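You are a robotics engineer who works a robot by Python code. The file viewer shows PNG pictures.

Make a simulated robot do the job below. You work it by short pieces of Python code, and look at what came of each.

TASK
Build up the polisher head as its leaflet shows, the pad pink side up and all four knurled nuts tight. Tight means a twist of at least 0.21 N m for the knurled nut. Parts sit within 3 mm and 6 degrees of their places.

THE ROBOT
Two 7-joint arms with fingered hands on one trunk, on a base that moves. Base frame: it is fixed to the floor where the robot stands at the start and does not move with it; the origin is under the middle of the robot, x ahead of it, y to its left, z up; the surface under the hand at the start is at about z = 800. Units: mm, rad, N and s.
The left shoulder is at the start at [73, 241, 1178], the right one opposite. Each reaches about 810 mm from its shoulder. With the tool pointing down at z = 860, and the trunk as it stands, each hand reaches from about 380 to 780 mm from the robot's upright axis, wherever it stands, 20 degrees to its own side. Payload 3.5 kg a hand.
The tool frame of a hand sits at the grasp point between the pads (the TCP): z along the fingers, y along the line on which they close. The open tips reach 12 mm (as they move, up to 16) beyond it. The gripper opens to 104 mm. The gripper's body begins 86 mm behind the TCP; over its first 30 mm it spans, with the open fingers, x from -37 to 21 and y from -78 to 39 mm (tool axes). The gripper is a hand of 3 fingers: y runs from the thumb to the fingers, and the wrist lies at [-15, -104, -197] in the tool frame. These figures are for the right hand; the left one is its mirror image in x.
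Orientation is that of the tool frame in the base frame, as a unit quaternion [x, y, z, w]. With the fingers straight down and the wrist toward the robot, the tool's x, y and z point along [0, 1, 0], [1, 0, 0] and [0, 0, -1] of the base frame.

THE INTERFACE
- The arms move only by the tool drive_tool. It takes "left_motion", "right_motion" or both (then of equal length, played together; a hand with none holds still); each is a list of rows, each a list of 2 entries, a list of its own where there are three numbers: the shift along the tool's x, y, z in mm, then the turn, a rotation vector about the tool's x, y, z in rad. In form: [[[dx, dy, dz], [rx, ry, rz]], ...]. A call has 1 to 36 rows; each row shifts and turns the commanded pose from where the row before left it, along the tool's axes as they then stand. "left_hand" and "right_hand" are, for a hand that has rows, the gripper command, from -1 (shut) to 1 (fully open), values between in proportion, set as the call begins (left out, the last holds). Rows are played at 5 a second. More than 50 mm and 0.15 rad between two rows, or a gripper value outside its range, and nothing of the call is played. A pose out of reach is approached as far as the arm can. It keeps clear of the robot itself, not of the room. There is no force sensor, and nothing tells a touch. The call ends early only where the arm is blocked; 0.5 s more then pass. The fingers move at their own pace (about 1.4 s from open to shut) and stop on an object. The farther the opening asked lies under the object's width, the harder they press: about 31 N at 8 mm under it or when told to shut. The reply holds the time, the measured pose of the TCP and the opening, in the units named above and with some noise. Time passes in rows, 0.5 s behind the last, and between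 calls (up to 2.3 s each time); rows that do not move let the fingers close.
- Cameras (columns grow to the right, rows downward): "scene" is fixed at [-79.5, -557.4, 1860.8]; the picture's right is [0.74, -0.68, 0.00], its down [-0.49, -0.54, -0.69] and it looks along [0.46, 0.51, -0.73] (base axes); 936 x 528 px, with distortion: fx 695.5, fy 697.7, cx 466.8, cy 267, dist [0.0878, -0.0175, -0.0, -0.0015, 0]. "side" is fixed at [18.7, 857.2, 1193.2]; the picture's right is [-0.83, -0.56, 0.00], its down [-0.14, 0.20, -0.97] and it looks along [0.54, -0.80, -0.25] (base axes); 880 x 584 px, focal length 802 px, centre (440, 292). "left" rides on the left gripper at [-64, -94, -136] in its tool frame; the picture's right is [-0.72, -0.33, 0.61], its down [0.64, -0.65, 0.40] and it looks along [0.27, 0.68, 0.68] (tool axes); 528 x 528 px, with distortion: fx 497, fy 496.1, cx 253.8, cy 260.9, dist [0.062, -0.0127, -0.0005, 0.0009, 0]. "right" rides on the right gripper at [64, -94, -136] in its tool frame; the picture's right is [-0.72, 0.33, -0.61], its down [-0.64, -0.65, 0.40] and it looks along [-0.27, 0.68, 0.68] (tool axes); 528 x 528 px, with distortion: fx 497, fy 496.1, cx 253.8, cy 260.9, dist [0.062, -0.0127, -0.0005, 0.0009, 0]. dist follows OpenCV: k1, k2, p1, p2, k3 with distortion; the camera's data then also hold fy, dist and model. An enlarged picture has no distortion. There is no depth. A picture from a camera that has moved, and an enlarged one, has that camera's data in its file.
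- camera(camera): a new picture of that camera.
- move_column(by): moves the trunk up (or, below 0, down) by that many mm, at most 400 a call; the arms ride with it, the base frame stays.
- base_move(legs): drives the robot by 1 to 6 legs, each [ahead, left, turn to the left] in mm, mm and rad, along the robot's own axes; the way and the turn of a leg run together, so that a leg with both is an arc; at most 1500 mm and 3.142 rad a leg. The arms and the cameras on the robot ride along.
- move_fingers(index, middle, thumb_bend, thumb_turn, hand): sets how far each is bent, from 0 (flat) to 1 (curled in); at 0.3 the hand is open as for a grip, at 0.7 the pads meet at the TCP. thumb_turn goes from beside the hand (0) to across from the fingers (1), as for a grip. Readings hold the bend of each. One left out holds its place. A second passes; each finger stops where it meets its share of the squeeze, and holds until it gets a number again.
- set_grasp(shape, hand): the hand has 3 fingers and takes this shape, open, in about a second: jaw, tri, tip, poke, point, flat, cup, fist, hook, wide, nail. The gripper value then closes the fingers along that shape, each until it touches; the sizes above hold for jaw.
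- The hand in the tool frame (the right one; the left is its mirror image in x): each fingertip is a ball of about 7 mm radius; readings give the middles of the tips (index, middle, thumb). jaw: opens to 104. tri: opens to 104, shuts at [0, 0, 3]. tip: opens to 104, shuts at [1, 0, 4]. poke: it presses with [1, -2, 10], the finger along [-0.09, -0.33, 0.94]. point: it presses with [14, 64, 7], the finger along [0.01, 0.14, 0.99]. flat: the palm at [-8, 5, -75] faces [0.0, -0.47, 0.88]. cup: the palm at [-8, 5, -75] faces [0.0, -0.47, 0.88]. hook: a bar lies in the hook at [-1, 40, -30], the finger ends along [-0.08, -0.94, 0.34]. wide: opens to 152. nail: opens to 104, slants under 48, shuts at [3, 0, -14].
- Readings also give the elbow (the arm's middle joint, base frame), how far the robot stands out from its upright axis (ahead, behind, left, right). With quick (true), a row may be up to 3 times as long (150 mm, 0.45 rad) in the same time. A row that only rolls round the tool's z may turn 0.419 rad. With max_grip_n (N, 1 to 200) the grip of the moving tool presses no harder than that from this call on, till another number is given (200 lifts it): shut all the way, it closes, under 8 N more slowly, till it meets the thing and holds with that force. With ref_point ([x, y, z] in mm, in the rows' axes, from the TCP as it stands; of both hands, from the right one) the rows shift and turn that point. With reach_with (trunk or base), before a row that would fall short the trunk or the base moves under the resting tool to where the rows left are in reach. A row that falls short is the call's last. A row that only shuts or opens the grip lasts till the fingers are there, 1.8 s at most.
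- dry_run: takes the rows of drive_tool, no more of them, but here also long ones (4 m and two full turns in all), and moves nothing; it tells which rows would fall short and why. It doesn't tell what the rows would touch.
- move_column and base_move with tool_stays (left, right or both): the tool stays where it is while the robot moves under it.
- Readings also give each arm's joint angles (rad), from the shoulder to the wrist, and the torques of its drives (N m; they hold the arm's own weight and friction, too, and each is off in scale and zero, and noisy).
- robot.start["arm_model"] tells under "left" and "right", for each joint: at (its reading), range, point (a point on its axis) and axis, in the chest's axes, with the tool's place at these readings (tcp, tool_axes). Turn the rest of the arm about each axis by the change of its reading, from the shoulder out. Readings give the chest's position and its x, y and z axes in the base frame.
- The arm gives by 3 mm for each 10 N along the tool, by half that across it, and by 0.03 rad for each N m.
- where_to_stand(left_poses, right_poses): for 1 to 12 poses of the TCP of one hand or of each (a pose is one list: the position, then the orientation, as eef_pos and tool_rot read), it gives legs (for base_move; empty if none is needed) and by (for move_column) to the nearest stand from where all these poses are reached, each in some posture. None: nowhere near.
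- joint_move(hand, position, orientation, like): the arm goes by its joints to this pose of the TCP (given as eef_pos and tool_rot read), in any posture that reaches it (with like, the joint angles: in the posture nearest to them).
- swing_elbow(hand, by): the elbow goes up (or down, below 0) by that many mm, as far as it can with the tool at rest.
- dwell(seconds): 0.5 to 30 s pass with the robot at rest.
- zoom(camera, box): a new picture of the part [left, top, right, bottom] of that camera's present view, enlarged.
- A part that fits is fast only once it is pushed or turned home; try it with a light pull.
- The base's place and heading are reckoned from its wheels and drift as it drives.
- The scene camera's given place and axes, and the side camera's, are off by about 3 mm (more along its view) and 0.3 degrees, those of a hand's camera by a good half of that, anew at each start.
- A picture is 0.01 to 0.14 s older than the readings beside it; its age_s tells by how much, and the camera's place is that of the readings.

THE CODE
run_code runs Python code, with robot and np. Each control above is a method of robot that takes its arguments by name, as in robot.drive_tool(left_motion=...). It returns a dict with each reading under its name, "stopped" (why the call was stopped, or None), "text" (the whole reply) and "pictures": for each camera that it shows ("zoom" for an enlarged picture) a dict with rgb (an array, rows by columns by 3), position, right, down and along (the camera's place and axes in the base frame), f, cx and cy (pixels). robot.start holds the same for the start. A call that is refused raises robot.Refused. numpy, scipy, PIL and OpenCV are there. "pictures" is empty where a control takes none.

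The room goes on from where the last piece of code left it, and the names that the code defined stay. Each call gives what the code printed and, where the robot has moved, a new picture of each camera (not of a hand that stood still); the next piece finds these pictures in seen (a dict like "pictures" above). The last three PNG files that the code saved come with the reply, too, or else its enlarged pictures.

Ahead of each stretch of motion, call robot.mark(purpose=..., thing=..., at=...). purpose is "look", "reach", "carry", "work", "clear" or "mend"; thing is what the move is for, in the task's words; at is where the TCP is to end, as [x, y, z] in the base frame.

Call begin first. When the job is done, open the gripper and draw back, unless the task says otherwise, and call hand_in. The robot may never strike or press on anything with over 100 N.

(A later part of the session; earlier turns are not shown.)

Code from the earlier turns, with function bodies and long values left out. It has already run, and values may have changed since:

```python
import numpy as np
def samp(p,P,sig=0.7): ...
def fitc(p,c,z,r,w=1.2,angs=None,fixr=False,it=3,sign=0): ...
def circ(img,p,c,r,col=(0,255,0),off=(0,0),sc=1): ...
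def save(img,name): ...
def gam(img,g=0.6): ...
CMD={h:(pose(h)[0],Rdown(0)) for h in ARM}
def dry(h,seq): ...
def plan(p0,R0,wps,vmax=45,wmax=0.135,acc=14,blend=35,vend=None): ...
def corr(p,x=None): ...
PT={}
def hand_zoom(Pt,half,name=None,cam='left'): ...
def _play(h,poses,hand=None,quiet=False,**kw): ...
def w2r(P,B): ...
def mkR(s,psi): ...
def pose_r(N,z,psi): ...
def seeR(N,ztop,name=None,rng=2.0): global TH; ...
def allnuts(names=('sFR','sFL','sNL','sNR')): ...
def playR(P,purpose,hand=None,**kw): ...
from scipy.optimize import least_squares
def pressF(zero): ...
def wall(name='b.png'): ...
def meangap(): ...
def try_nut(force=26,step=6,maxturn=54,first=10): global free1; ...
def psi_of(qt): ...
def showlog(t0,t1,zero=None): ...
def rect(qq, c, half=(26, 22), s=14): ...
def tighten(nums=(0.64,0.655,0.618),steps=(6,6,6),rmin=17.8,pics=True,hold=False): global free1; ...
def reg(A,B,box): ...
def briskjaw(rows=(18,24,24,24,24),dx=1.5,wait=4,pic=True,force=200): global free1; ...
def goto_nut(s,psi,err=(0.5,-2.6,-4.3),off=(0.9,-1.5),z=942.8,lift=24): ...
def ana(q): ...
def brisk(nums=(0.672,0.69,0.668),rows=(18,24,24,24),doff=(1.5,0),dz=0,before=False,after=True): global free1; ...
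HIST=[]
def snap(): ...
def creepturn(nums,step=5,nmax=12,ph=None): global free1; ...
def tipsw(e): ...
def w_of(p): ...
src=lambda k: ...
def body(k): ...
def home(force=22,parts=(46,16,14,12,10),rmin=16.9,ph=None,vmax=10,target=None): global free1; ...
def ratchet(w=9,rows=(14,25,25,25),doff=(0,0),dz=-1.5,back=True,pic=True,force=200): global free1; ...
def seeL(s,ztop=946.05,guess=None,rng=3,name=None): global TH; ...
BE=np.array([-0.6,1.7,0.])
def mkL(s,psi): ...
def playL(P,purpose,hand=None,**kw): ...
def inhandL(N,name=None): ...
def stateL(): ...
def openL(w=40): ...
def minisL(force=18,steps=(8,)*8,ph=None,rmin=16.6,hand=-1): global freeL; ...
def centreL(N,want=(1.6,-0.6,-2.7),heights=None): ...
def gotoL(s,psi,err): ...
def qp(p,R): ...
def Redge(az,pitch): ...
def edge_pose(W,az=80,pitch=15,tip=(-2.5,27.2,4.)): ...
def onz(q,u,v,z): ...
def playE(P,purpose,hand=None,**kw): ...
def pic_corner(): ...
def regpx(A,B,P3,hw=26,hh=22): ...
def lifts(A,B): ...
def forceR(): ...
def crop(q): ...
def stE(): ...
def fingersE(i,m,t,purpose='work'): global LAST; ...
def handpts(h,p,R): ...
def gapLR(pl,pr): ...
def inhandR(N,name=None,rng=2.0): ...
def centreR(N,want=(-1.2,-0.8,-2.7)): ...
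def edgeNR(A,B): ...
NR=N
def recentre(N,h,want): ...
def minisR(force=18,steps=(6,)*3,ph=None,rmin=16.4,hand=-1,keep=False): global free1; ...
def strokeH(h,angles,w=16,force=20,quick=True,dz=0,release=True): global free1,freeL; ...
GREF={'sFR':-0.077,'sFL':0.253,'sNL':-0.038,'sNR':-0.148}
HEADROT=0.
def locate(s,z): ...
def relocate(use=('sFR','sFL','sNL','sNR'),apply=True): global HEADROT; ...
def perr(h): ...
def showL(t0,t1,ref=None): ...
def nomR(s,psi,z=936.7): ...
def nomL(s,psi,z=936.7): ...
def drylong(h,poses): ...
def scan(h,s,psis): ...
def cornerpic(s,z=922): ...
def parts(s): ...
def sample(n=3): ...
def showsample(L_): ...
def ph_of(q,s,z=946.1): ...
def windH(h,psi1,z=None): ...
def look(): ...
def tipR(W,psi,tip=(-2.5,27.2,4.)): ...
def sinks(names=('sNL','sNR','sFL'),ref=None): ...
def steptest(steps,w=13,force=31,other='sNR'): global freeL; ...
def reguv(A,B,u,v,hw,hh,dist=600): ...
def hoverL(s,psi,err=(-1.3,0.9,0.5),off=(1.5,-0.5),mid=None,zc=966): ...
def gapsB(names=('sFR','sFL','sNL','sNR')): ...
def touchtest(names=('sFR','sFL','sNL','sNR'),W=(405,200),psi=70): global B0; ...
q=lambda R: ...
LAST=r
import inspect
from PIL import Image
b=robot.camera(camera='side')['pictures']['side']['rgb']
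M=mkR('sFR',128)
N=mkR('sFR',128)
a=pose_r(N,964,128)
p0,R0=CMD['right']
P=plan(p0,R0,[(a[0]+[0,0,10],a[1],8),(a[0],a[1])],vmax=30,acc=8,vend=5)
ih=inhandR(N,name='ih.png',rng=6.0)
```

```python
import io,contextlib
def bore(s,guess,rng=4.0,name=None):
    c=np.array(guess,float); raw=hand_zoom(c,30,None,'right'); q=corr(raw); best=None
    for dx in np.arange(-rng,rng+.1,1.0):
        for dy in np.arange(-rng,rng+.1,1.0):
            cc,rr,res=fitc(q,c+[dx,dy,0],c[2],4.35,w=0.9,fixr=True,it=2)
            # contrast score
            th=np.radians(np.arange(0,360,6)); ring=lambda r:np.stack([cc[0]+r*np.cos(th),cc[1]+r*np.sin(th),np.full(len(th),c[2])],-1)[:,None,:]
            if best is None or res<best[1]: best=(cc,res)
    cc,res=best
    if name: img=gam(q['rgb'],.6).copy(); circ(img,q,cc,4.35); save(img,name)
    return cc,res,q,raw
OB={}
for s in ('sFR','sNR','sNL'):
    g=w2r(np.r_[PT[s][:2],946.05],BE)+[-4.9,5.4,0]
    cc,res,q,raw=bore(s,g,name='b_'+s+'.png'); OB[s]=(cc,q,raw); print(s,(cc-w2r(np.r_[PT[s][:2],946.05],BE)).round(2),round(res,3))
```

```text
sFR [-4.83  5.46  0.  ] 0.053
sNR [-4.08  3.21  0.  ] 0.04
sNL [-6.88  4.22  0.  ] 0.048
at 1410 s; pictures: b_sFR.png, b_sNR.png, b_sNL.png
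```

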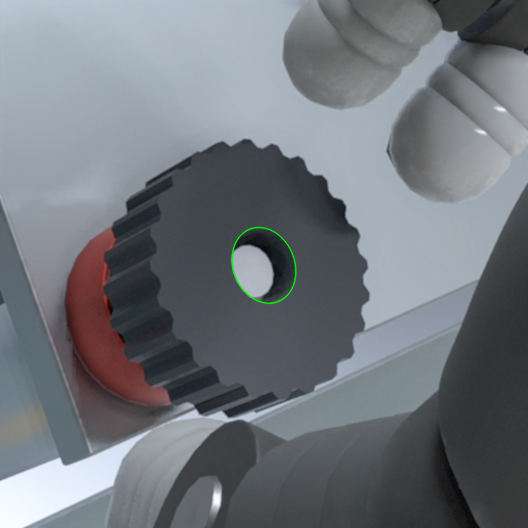

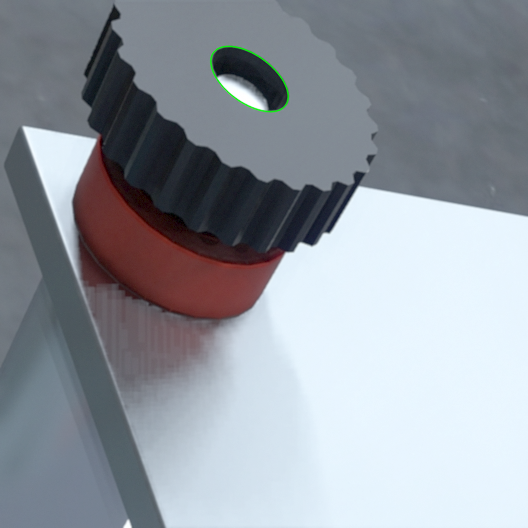

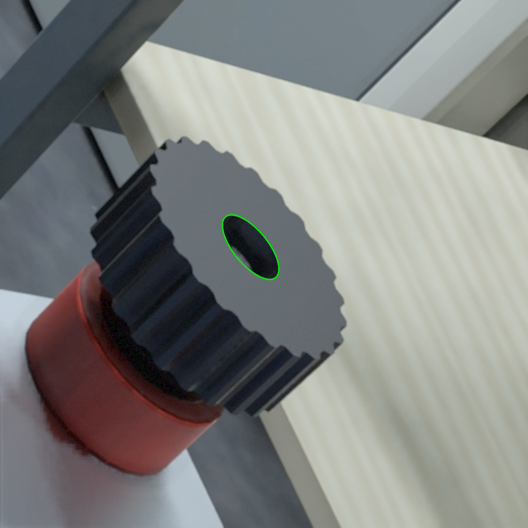

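```python
A_=np.array([PT[s][:2] for s in OB]); B_=np.array([OB[s][0][:2] for s in OB])
f=lambda x:np.concatenate([w2r(np.r_[a,0],x)[:2]-b for a,b in zip(A_,B_)])
s_=least_squares(f,[0,0,0]); print(s_.x,s_.fun.round(2)); BE_old=BE.copy(); BE[:]=s_.x
N=mkR('sFR',128); N.off=np.array([-1,-.5]); N.z=964
ih=centreR(N,want=(-1.0,-0.5,-9.4)); print(ih, perr('right'))
```

```text
[-2.64  1.18  0.01] [ 0.25  0.23 -0.49  0.41  0.24 -0.63]
   seen off [-0.34 -0.29] in hand [-1.88  6.5  15.97] blended [-1.94  6.58 16.1 ]
   err [-0.96 -0.47 -1.85]
   seen off [0.01 2.27] in hand [-1.45  0.46 -8.3 ] blended [-0.98 -0.24 -9.39]
[-0.98 -0.24 -9.39] [-0.7 -0.7  0.7]
at 1412 s; pictures: scene, right, side, 5591_zoom.png, 5595_zoom.png
```

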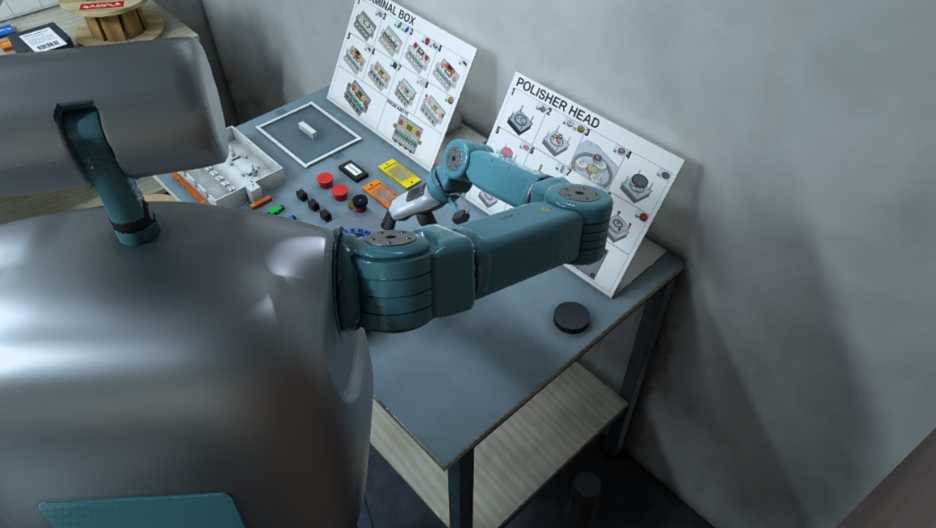

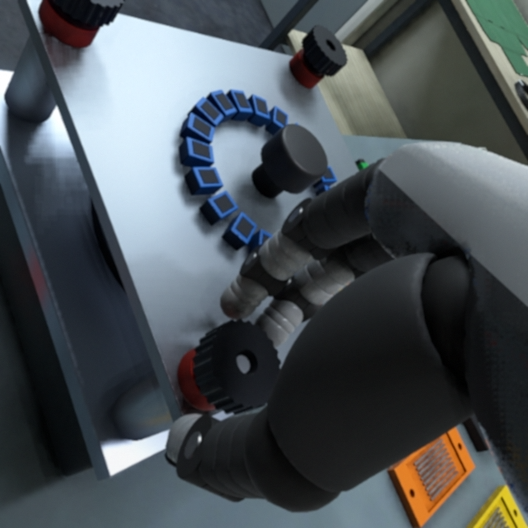

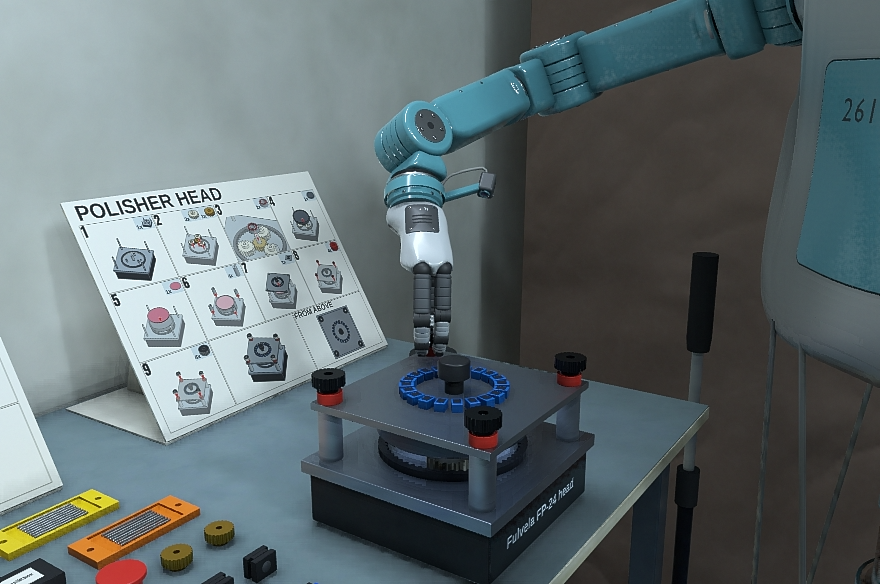

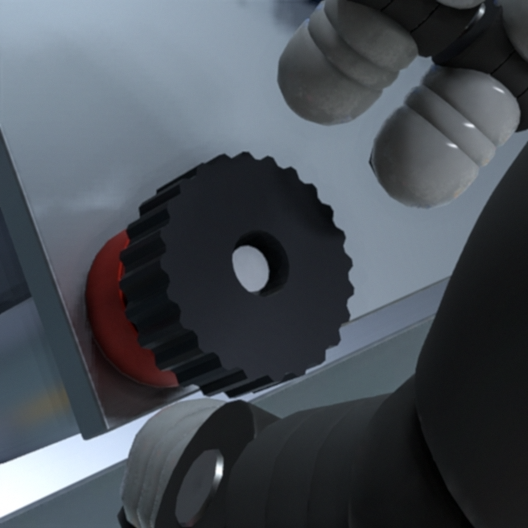

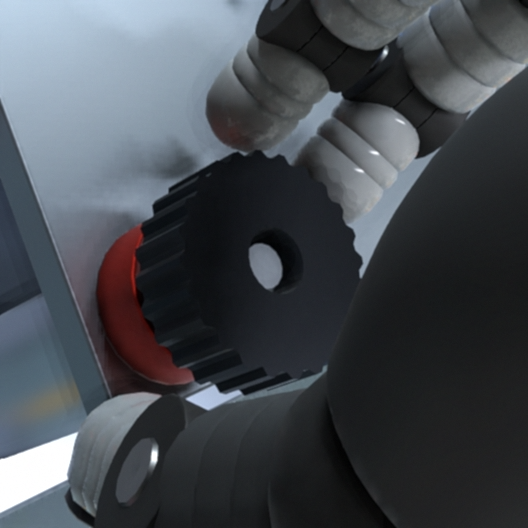

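```python
N.err[26]=N.err[128]+np.array([-1.0,0.7,-0.2])
S_=strokeH('right',(0,6,31.5,57,82.5,102),w=11,force=31)
save(gam(S_['held']['rgb'],.6),'held.png')
print(inhandR(N,rng=3.0)); allnuts()
```

```text
1414.3 psi 26 [0.63, 0.65, 0.65] [[6.5, 13.8, 5.3], [-12.1, 13.2, 4.3], [-0.7, -16.5, 3.5]] w 10.9 | F [-4.5  1.4 -9.2] Mz 0.07 circle [-2.4 -0.1] 16.5
   pose error (tool xy, up) [ 0.1 -1.9] -2.8
    {'held': (-0.283, 12.2, 0.13), 'released': (-0.109, 12.3, 0.16)}
   seen off [0.93 0.84] in hand [ 1.5   0.03 -7.33] blended [ 1.67 -0.22 -7.71]
[ 1.67 -0.22 -7.71]
1415.7 {'sFR': (np.float64(-0.111), (12.5, 0.163)), 'sFL': (np.float64(-0.092), (3.6, 0.175)), 'sNL': (np.float64(-0.024), (2.5, 0.173)), 'sNR': (np.float64(-0.084), (9.5, 0.17))}
at 1416 s; pictures: scene, right, side, held.png
```

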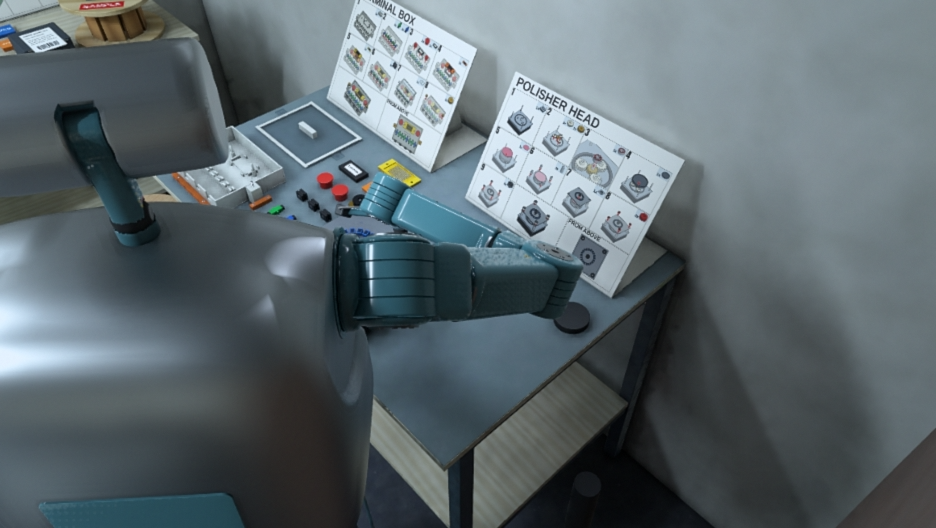

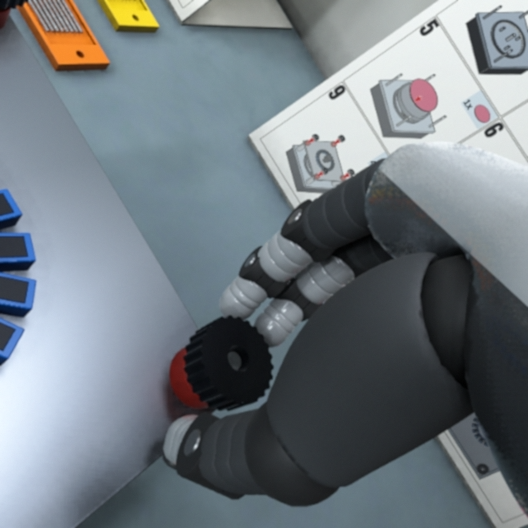

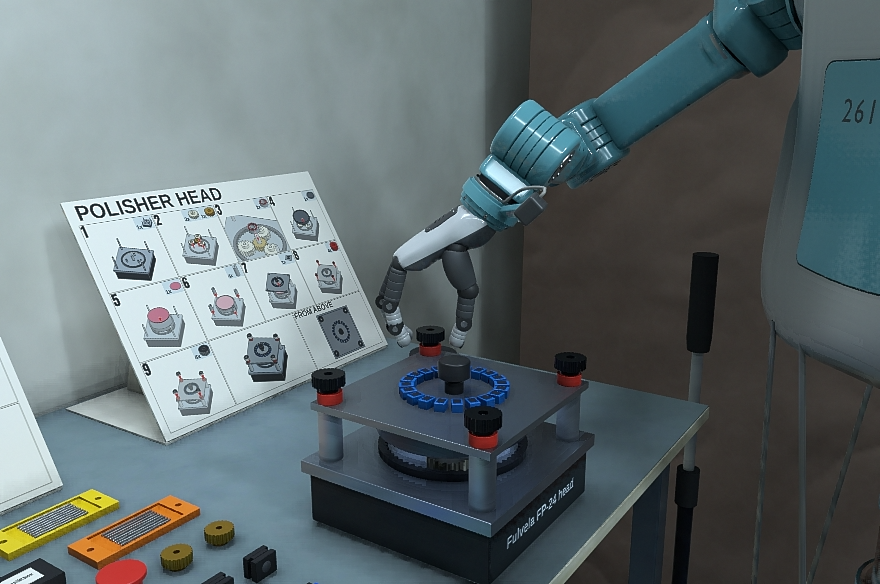

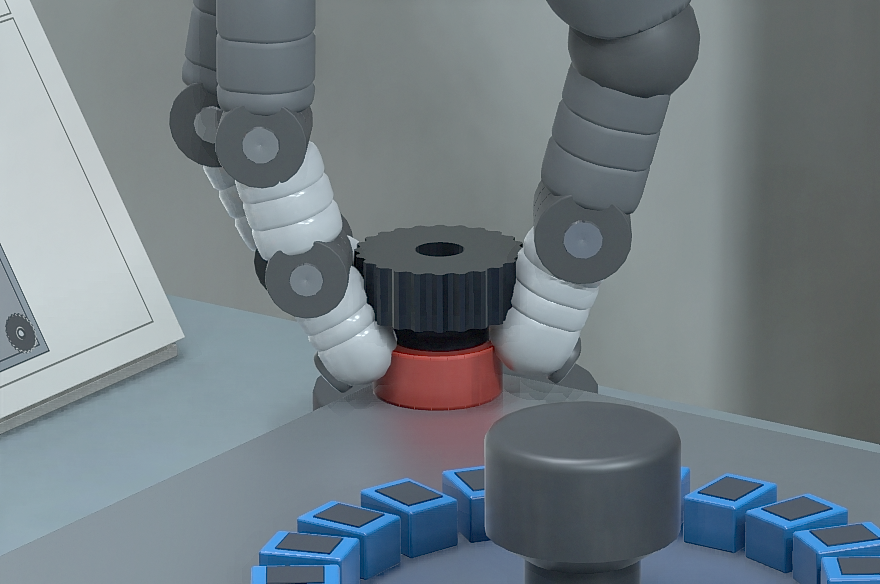

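```python
want=(-1.0,-0.5,-9.4)
recentre(N,'right',want)
windH('right',128)
print(inhandR(N,rng=3.0))
```

```text
seen off [0.88 0.85] in hand [ 1.53 -0.02 -7.33] blended [ 1.69 -0.25 -7.69]
   err {128: [-1.0, -0.5, -1.8], 26: [-1.0, -2.3, -0.3]}
   seen off [ 0.18 -0.3 ] in hand [-1.05  0.32 -8.8 ] blended [-1.12  0.42 -8.65]
[-1.12  0.42 -8.65]
at 1418 s; pictures: scene, right, side, 5623_zoom.png, 5627_zoom.png
```

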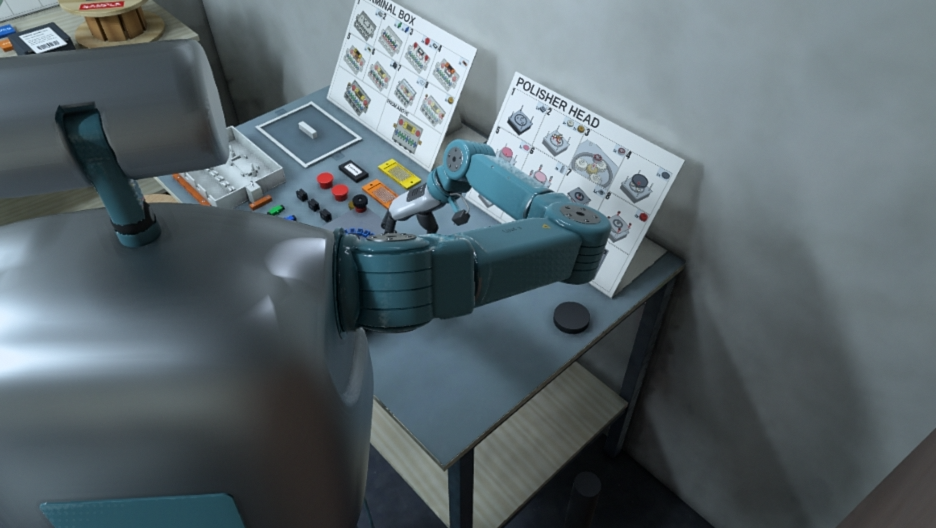

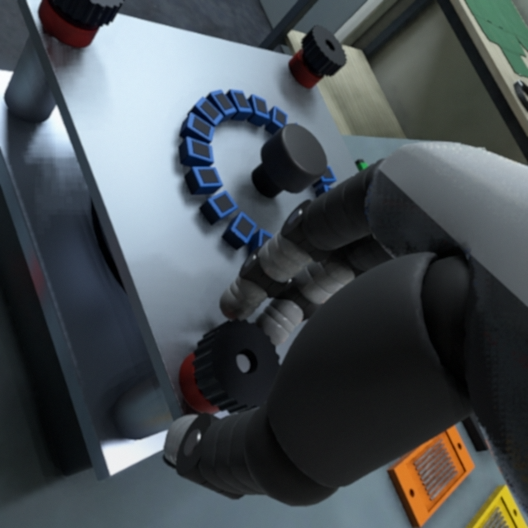

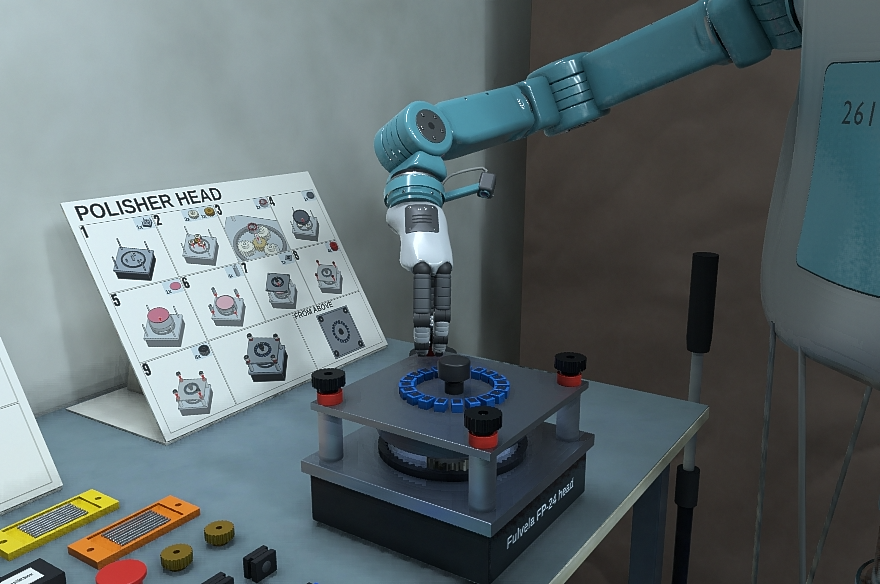

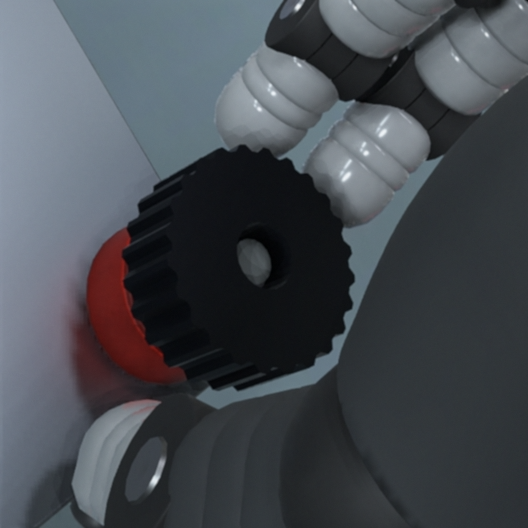

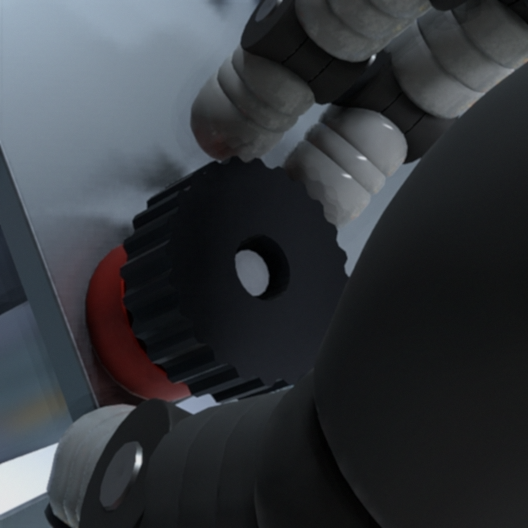

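```python
recentre(N,'right',want)
S_=strokeH('right',(0,6,31.5,57,82.5,102),w=11,force=31)
save(gam(S_['held']['rgb'],.6),'held.png')
print(inhandR(N,rng=3.0)); allnuts()
```

```text
seen off [ 0.21 -0.29] in hand [-1.08  0.31 -8.8 ] blended [-1.14  0.41 -8.65]
   err {128: [-0.5, -1.3, -1.1], 26: [-1.0, -2.3, -0.3]}
1419.7 psi 26 [0.65, 0.64, 0.67] [[6.7, 12.3, 4.3], [-10.8, 14.2, 5.0], [1.0, -15.0, 4.4]] w 8.7 | F [-3.8  0.5 -7.5] Mz 0.04 circle [-3.5  0.2] 15.8
   pose error (tool xy, up) [1.8 0.3] -0.6
    {'held': (-0.29, 2.8, 0.13), 'released': (-0.107, 2.6, 0.17)}
   seen off [1.81 0.84] in hand [-2.1  -0.14 -9.16] blended [-1.75 -0.66 -9.97]
[-1.75 -0.66 -9.97]
1421.0 {'sFR': (np.float64(-0.109), (2.6, 0.162)), 'sFL': (np.float64(-0.096), (3.6, 0.176)), 'sNL': (np.float64(-0.025), (2.7, 0.175)), 'sNR': (np.float64(-0.081), (9.5, 0.162))}
at 1421 s; pictures: scene, right, side, held.png
```

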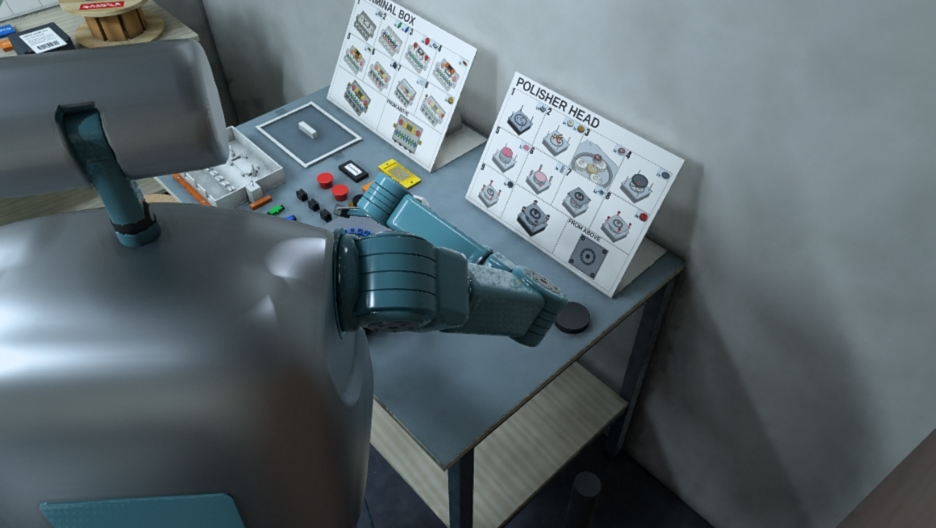

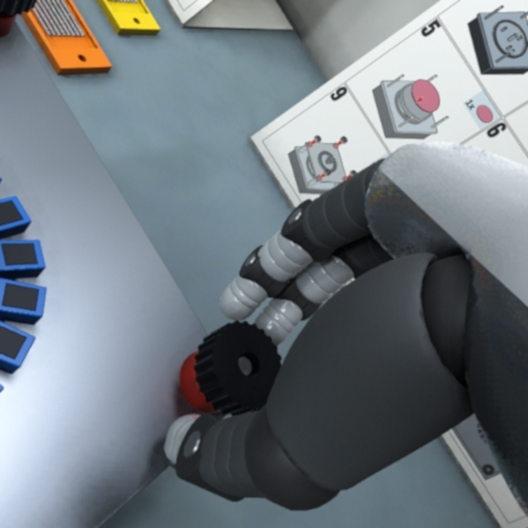

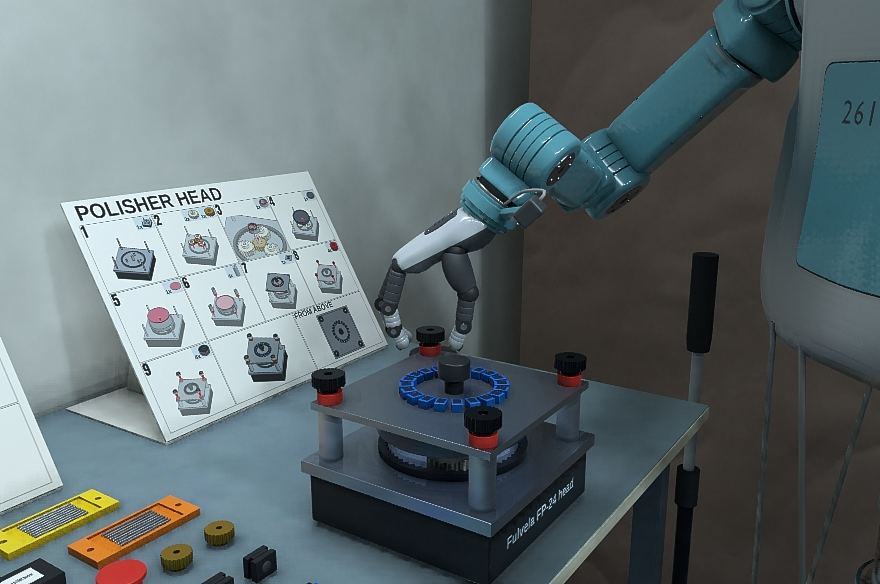

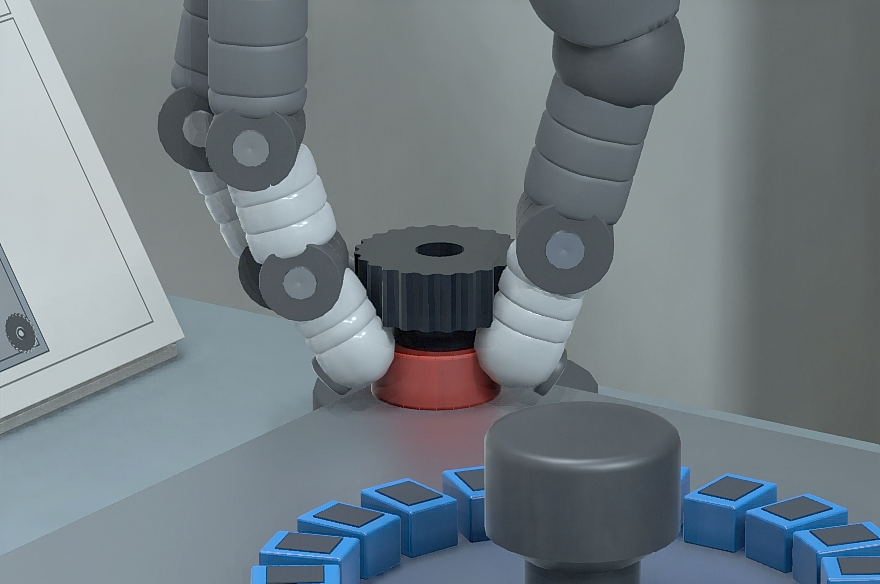

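```python
recentre(N,'right',(-0.6,-0.5,-9.2)); want=(-0.6,-0.5,-9.2)
windH('right',128)
recentre(N,'right',want)
S_=strokeH('right',(0,6,31.5,57,82.5,102),w=11,force=31)
save(gam(S_['held']['rgb'],.6),'held.png')
print(inhandR(N,rng=3.0)); allnuts()
```

```text
seen off [1.8  0.84] in hand [-2.1  -0.14 -9.16] blended [-1.75 -0.66 -9.97]
   err {128: [-0.5, -1.3, -1.1], 26: [-1.2, -1.5, -0.9]}
   seen off [1.05 0.43] in hand [-0.61 -0.41 -9.92] blended [ -0.53  -0.52 -10.1 ]
   err {128: [-0.5, -1.2, -2.0], 26: [-1.2, -1.5, -0.9]}
1425.4 psi 26 [0.64, 0.63, 0.66] [[7.0, 14.3, 4.7], [-11.8, 15.4, 5.5], [0.5, -12.7, 3.6]] w 10.2 | F [-6.  -0.7 -6.7] Mz 0.08 circle [-3.1  2.5] 15.6
   pose error (tool xy, up) [ 1.4 -0.2] -2.7
    {'held': (-0.533, 4.2, 0.01), 'released': (0.18, 13.5, 0.01)}
   seen off [1.24 1.85] in hand [  0.5   -0.71 -10.54] blended [  0.7   -1.01 -11.01]
[  0.7   -1.01 -11.01]
1426.7 {'sFR': (np.float64(-0.205), (13.3, 0.009)), 'sFL': (np.float64(-0.968), (14.8, 0.005)), 'sNL': (np.float64(0.432), (11.3, 0.057)), 'sNR': (np.float64(0.093), (10.6, 0.016))}
at 1427 s; pictures: scene, side, held.png
```

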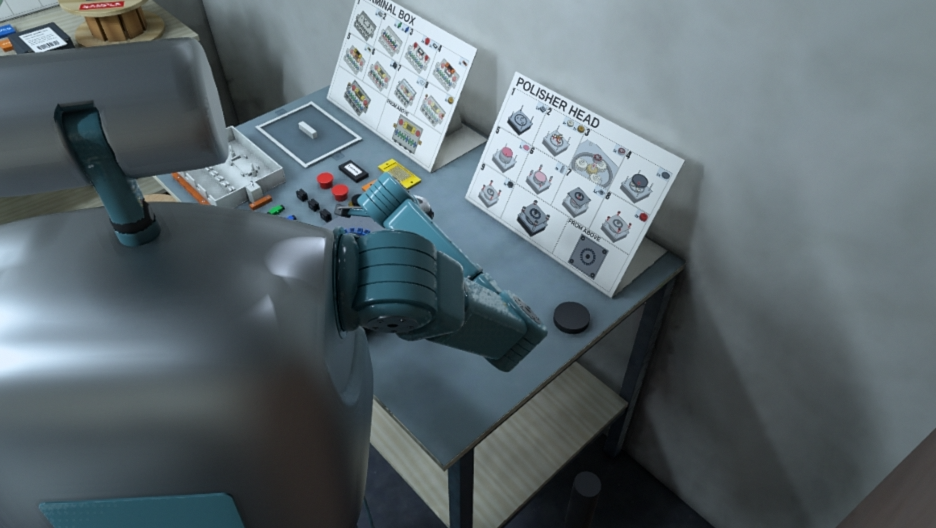

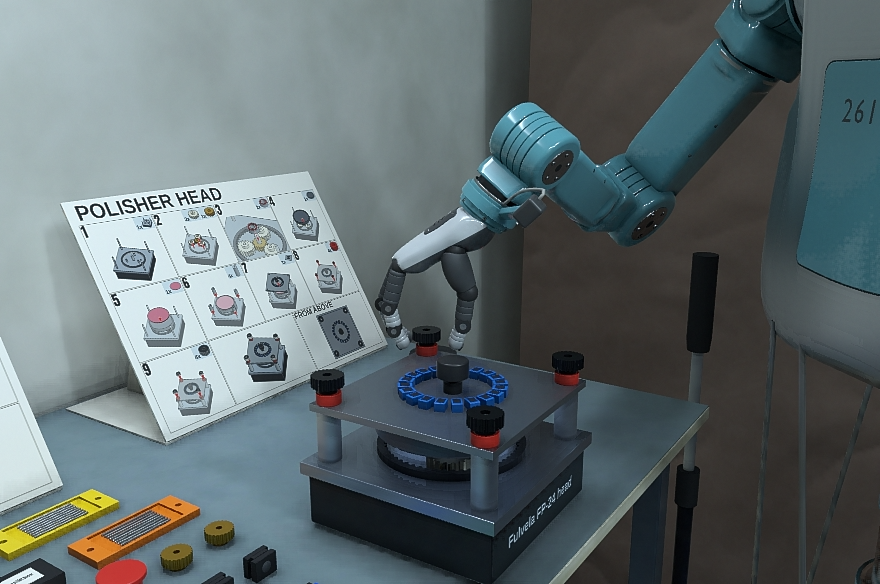

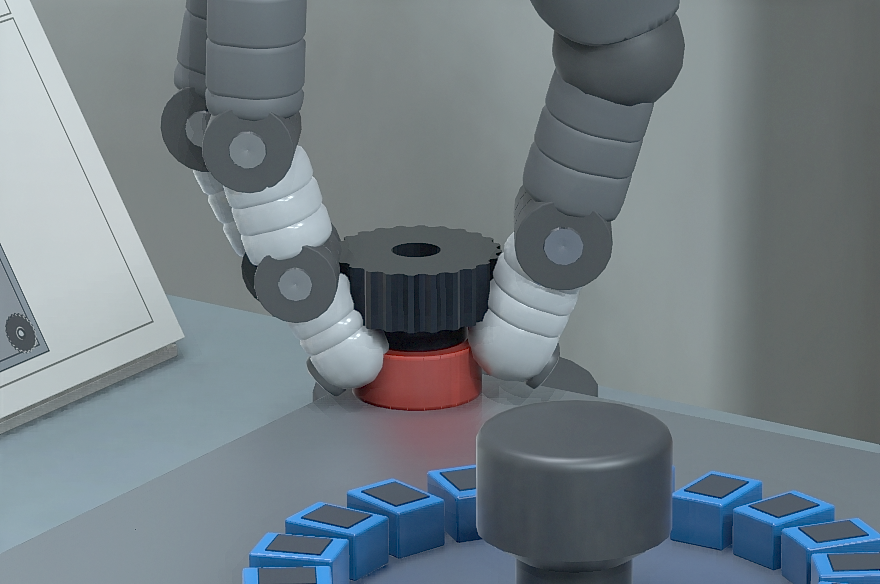

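```python
print(LAST['right_elbow'],LAST['right_joint angles'])
for s in GREF:
    print(s,locate(s,946.2+GREF[s])[:2])
```

```text
[394.9, -124.3, 1050.9] [0.428, 0.552, -0.6, 2.039, 0.105, -1.676, 1.07]
sFR (array([482.28, 195.04, 946.09]), np.float64(0.07473310659420096))
sFL (array([477.33, 354.74, 946.11]), np.float64(0.07246237412024295))
sNL (array([317.43, 349.95, 946.16]), np.float64(0.05193292126406596))
sNR (array([322.42, 190.17, 946.11]), np.float64(0.08474174995949567))
at 1427 s; pictures: 5690_zoom.png, 5692_zoom.png, 5694_zoom.png
```

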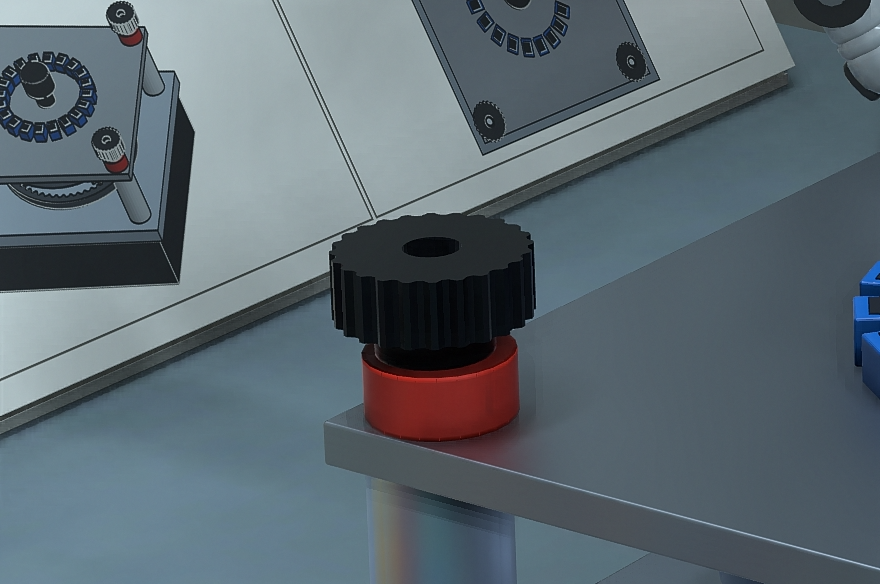

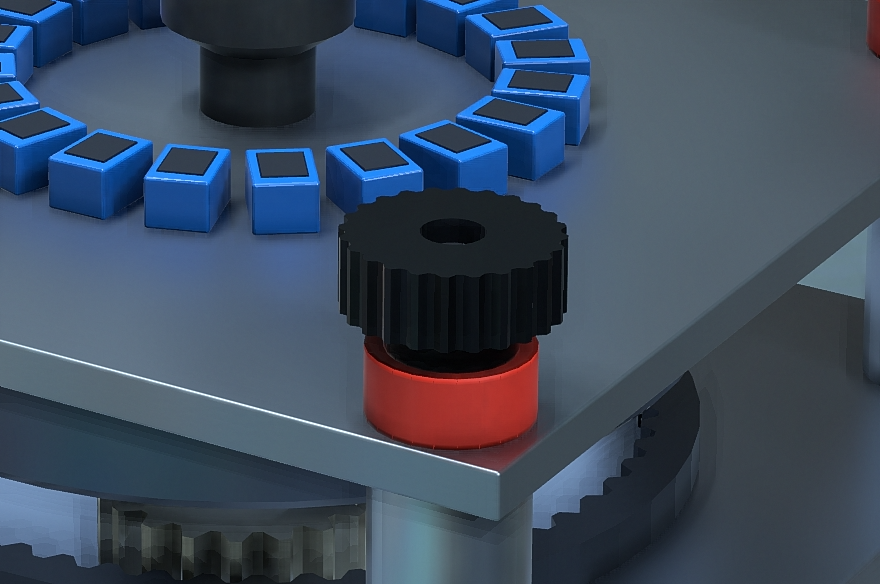

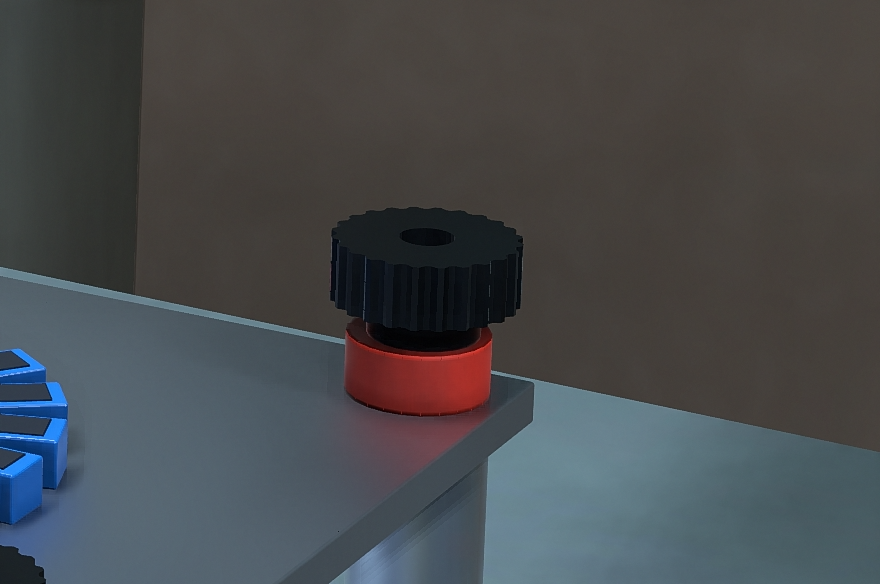

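```python
relocate()
print(HEADROT,{k:tuple(map(float,ana(v))) for k,v in S_.items()})
allnuts()
print(inhandR(N,rng=3.0))
```

```text
shift [1.22 0.41] turn 1.48 deg fit [np.float64(0.09), np.float64(0.08), np.float64(0.05), np.float64(0.06)] res [[-0.03, -0.0], [-0.07, -0.06], [0.01, -0.08], [0.08, 0.14]]
2.268823383761576 {'held': (-0.29, 9.0, 0.13), 'released': (-0.12, 9.0, 0.17)}
1426.7 {'sFR': (np.float64(-0.13), (8.9, 0.17)), 'sFL': (np.float64(-0.11), (5.1, 0.168)), 'sNL': (np.float64(-0.008), (4.6, 0.175)), 'sNR': (np.float64(-0.05), (11.2, 0.166))}
   seen off [0.91 1.37] in hand [  1.1    2.71 -10.54] blended [  1.25   2.49 -10.88]
[  1.25   2.49 -10.88]
at 1427 s; pictures: 5716_zoom.png, 5718_zoom.png, 5720_zoom.png
```

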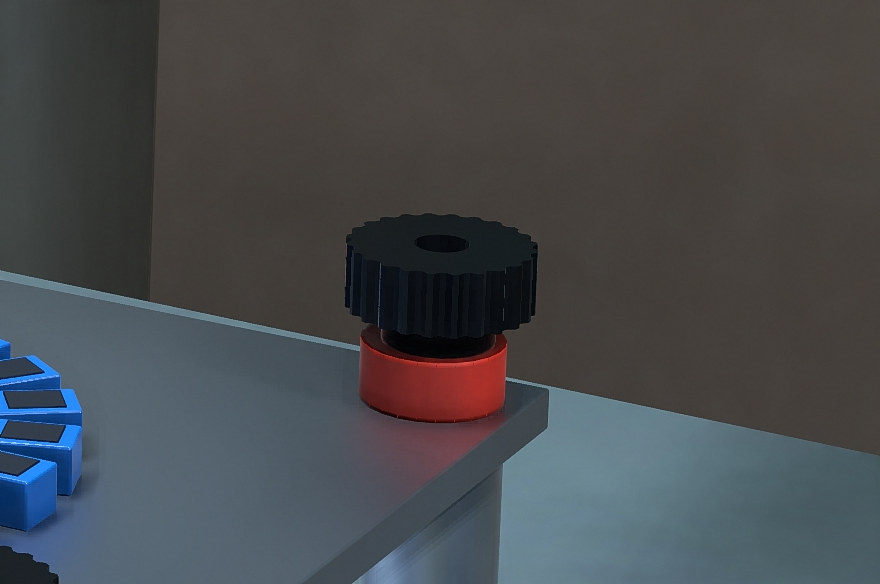

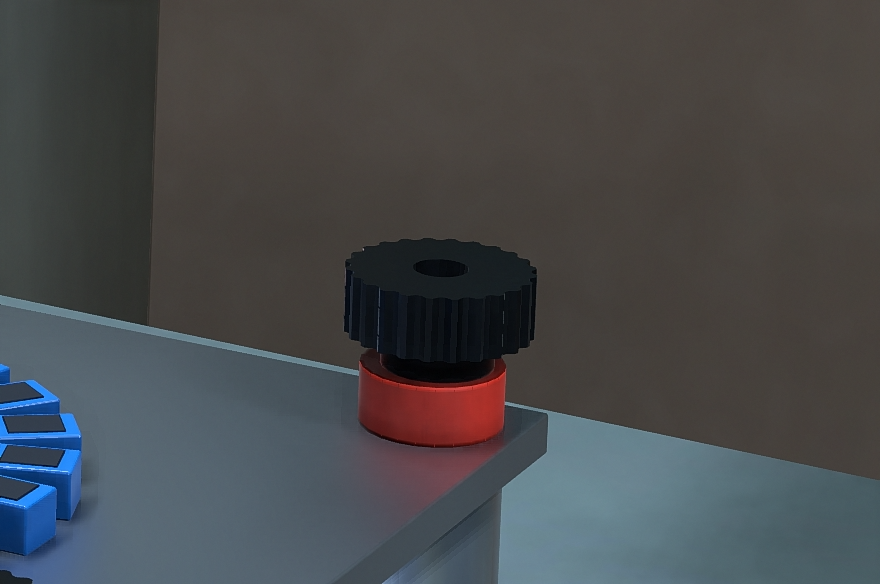

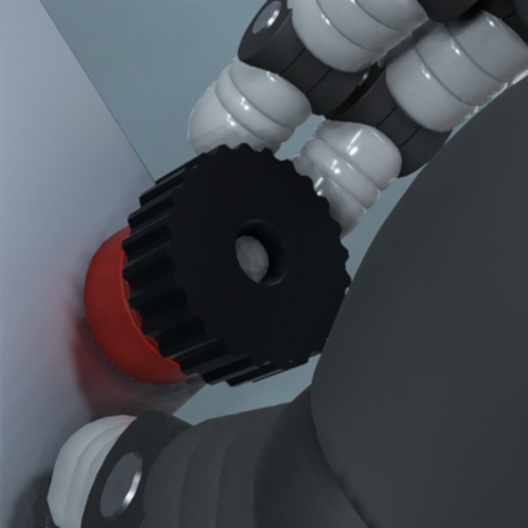

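```python
from scipy.ndimage import gaussian_filter
c=np.r_[N.Sr,946.05]; ims=[]
for k in range(8):
    raw=hand_zoom(c,18,None,'right') if k==0 else raw
    if k==0:
        box=None
    ims.append(hand_zoom(c,18,None,'right')['rgb'].astype(float))
print([im.shape for im in ims][:1])
g=ims[0].mean(2); lo,hi=np.percentile(g[200:330,200:330],[2,98]); print(lo,hi)
out=np.clip((gaussian_filter(g,1.2)-8)/(40-8),0,1)*255
Image.fromarray(out.astype(np.uint8)).resize((1056,1056)).save('tex.png')
q=snap(); g=np.mean([snap()['rgb'].astype(float).mean(2) for k in range(6)],0)
out=np.clip((g-5)/(70-5),0,1)*255
Image.fromarray(out.astype(np.uint8)[180:440,300:580]).resize((1120,1040),Image.BICUBIC).save('tex2.png')
```

```text
[(528, 528, 3)]
7.0 102.66666666666667
at 1427 s; pictures: tex.png, tex2.png
```

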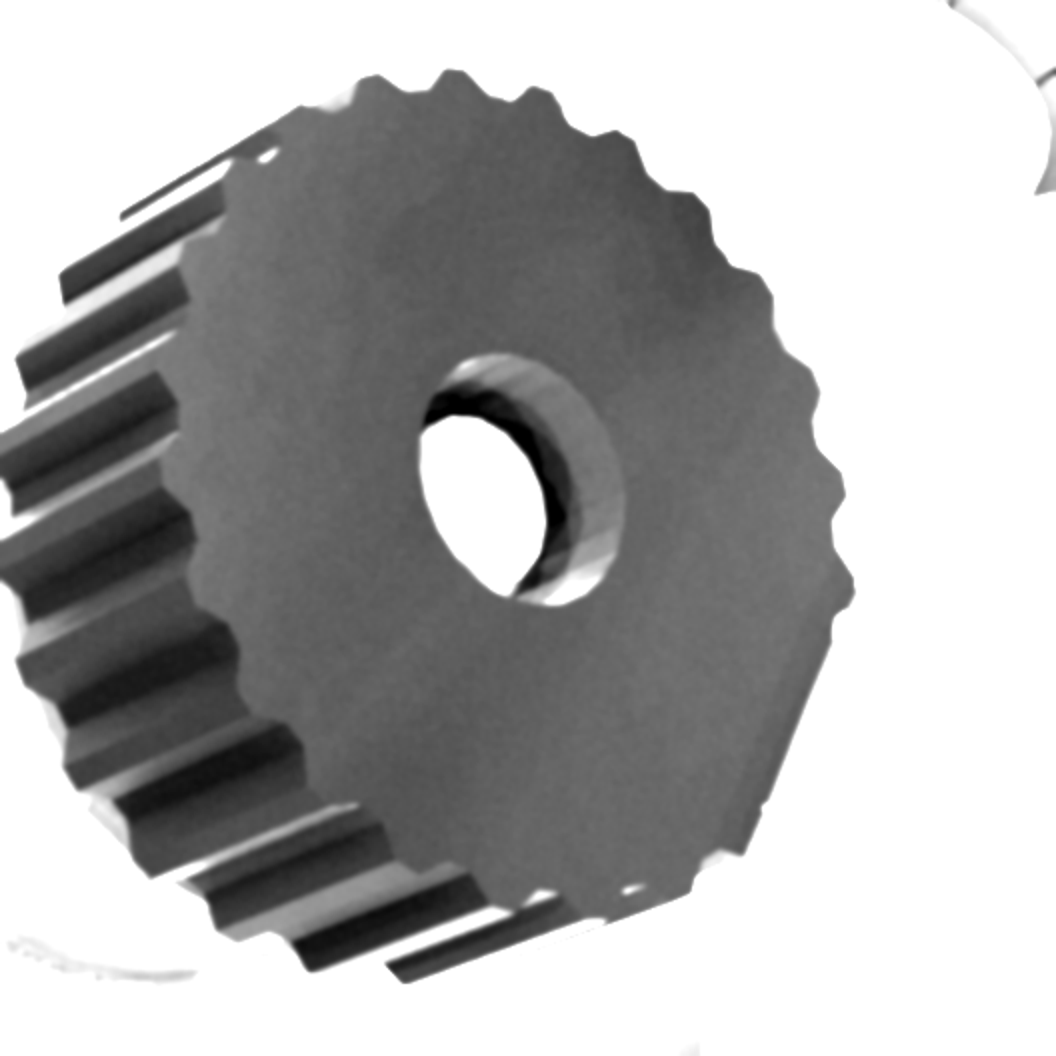

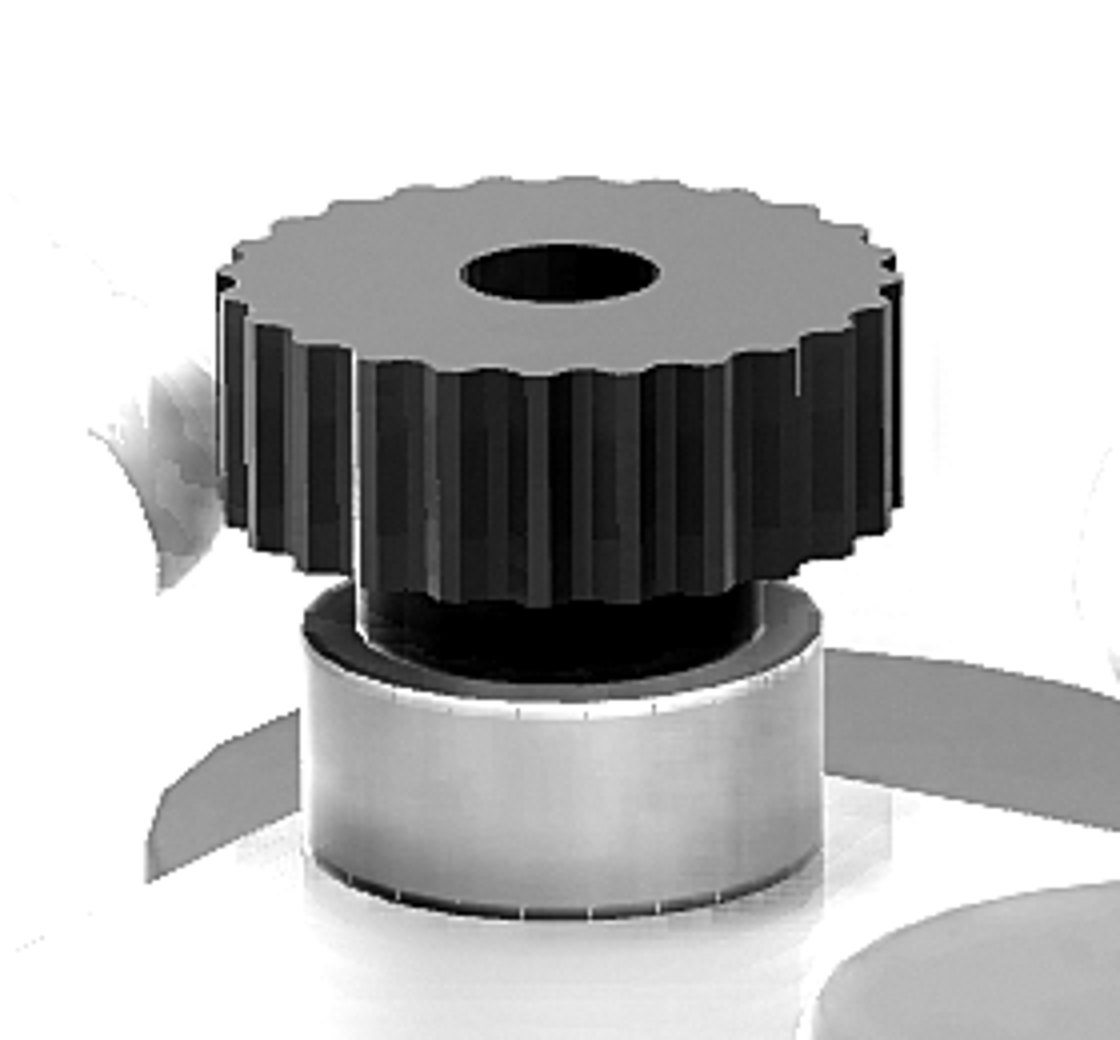

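```python
def borepic(c,n=6,half=8):
    raws=[hand_zoom(c,half,None,'right') for k in range(n)]
    return raws
with contextlib.redirect_stdout(io.StringIO()): ih,e,dc=seeR(N,946.05,None,3.0)
cc=np.r_[N.Sr,946.05]+dc
raws=borepic(cc)
U=[]
th=np.radians(np.arange(0,360,.25)); zz=np.linspace(0.2,3.0,60)
for raw in raws:
    q=corr(raw); c2,_,res=fitc(q,cc,946.05,4.35,w=0.9,fixr=True,it=3)
    P=np.stack([c2[0]+4.35*np.outer(np.ones_like(zz),np.cos(th)),c2[1]+4.35*np.outer(np.ones_like(zz),np.sin(th)),946.05-np.outer(zz,np.ones_like(th))],-1)
    U.append(samp(q,P).mean(2))
U=np.mean(U,0); print(U.shape,raws[0]['f'])
Image.fromarray((np.clip((U-5)/45,0,1)*255).astype(np.uint8)).resize((1440,240)).save('unw.png')
Image.fromarray((np.clip((raws[0]['rgb'].mean(2)-5)/45,0,1)*255).astype(np.uint8)).resize((1056,1056)).save('tex.png')
```

```text
(60, 1440) 2985.1
at 1427 s; pictures: unw.png, tex.png
```

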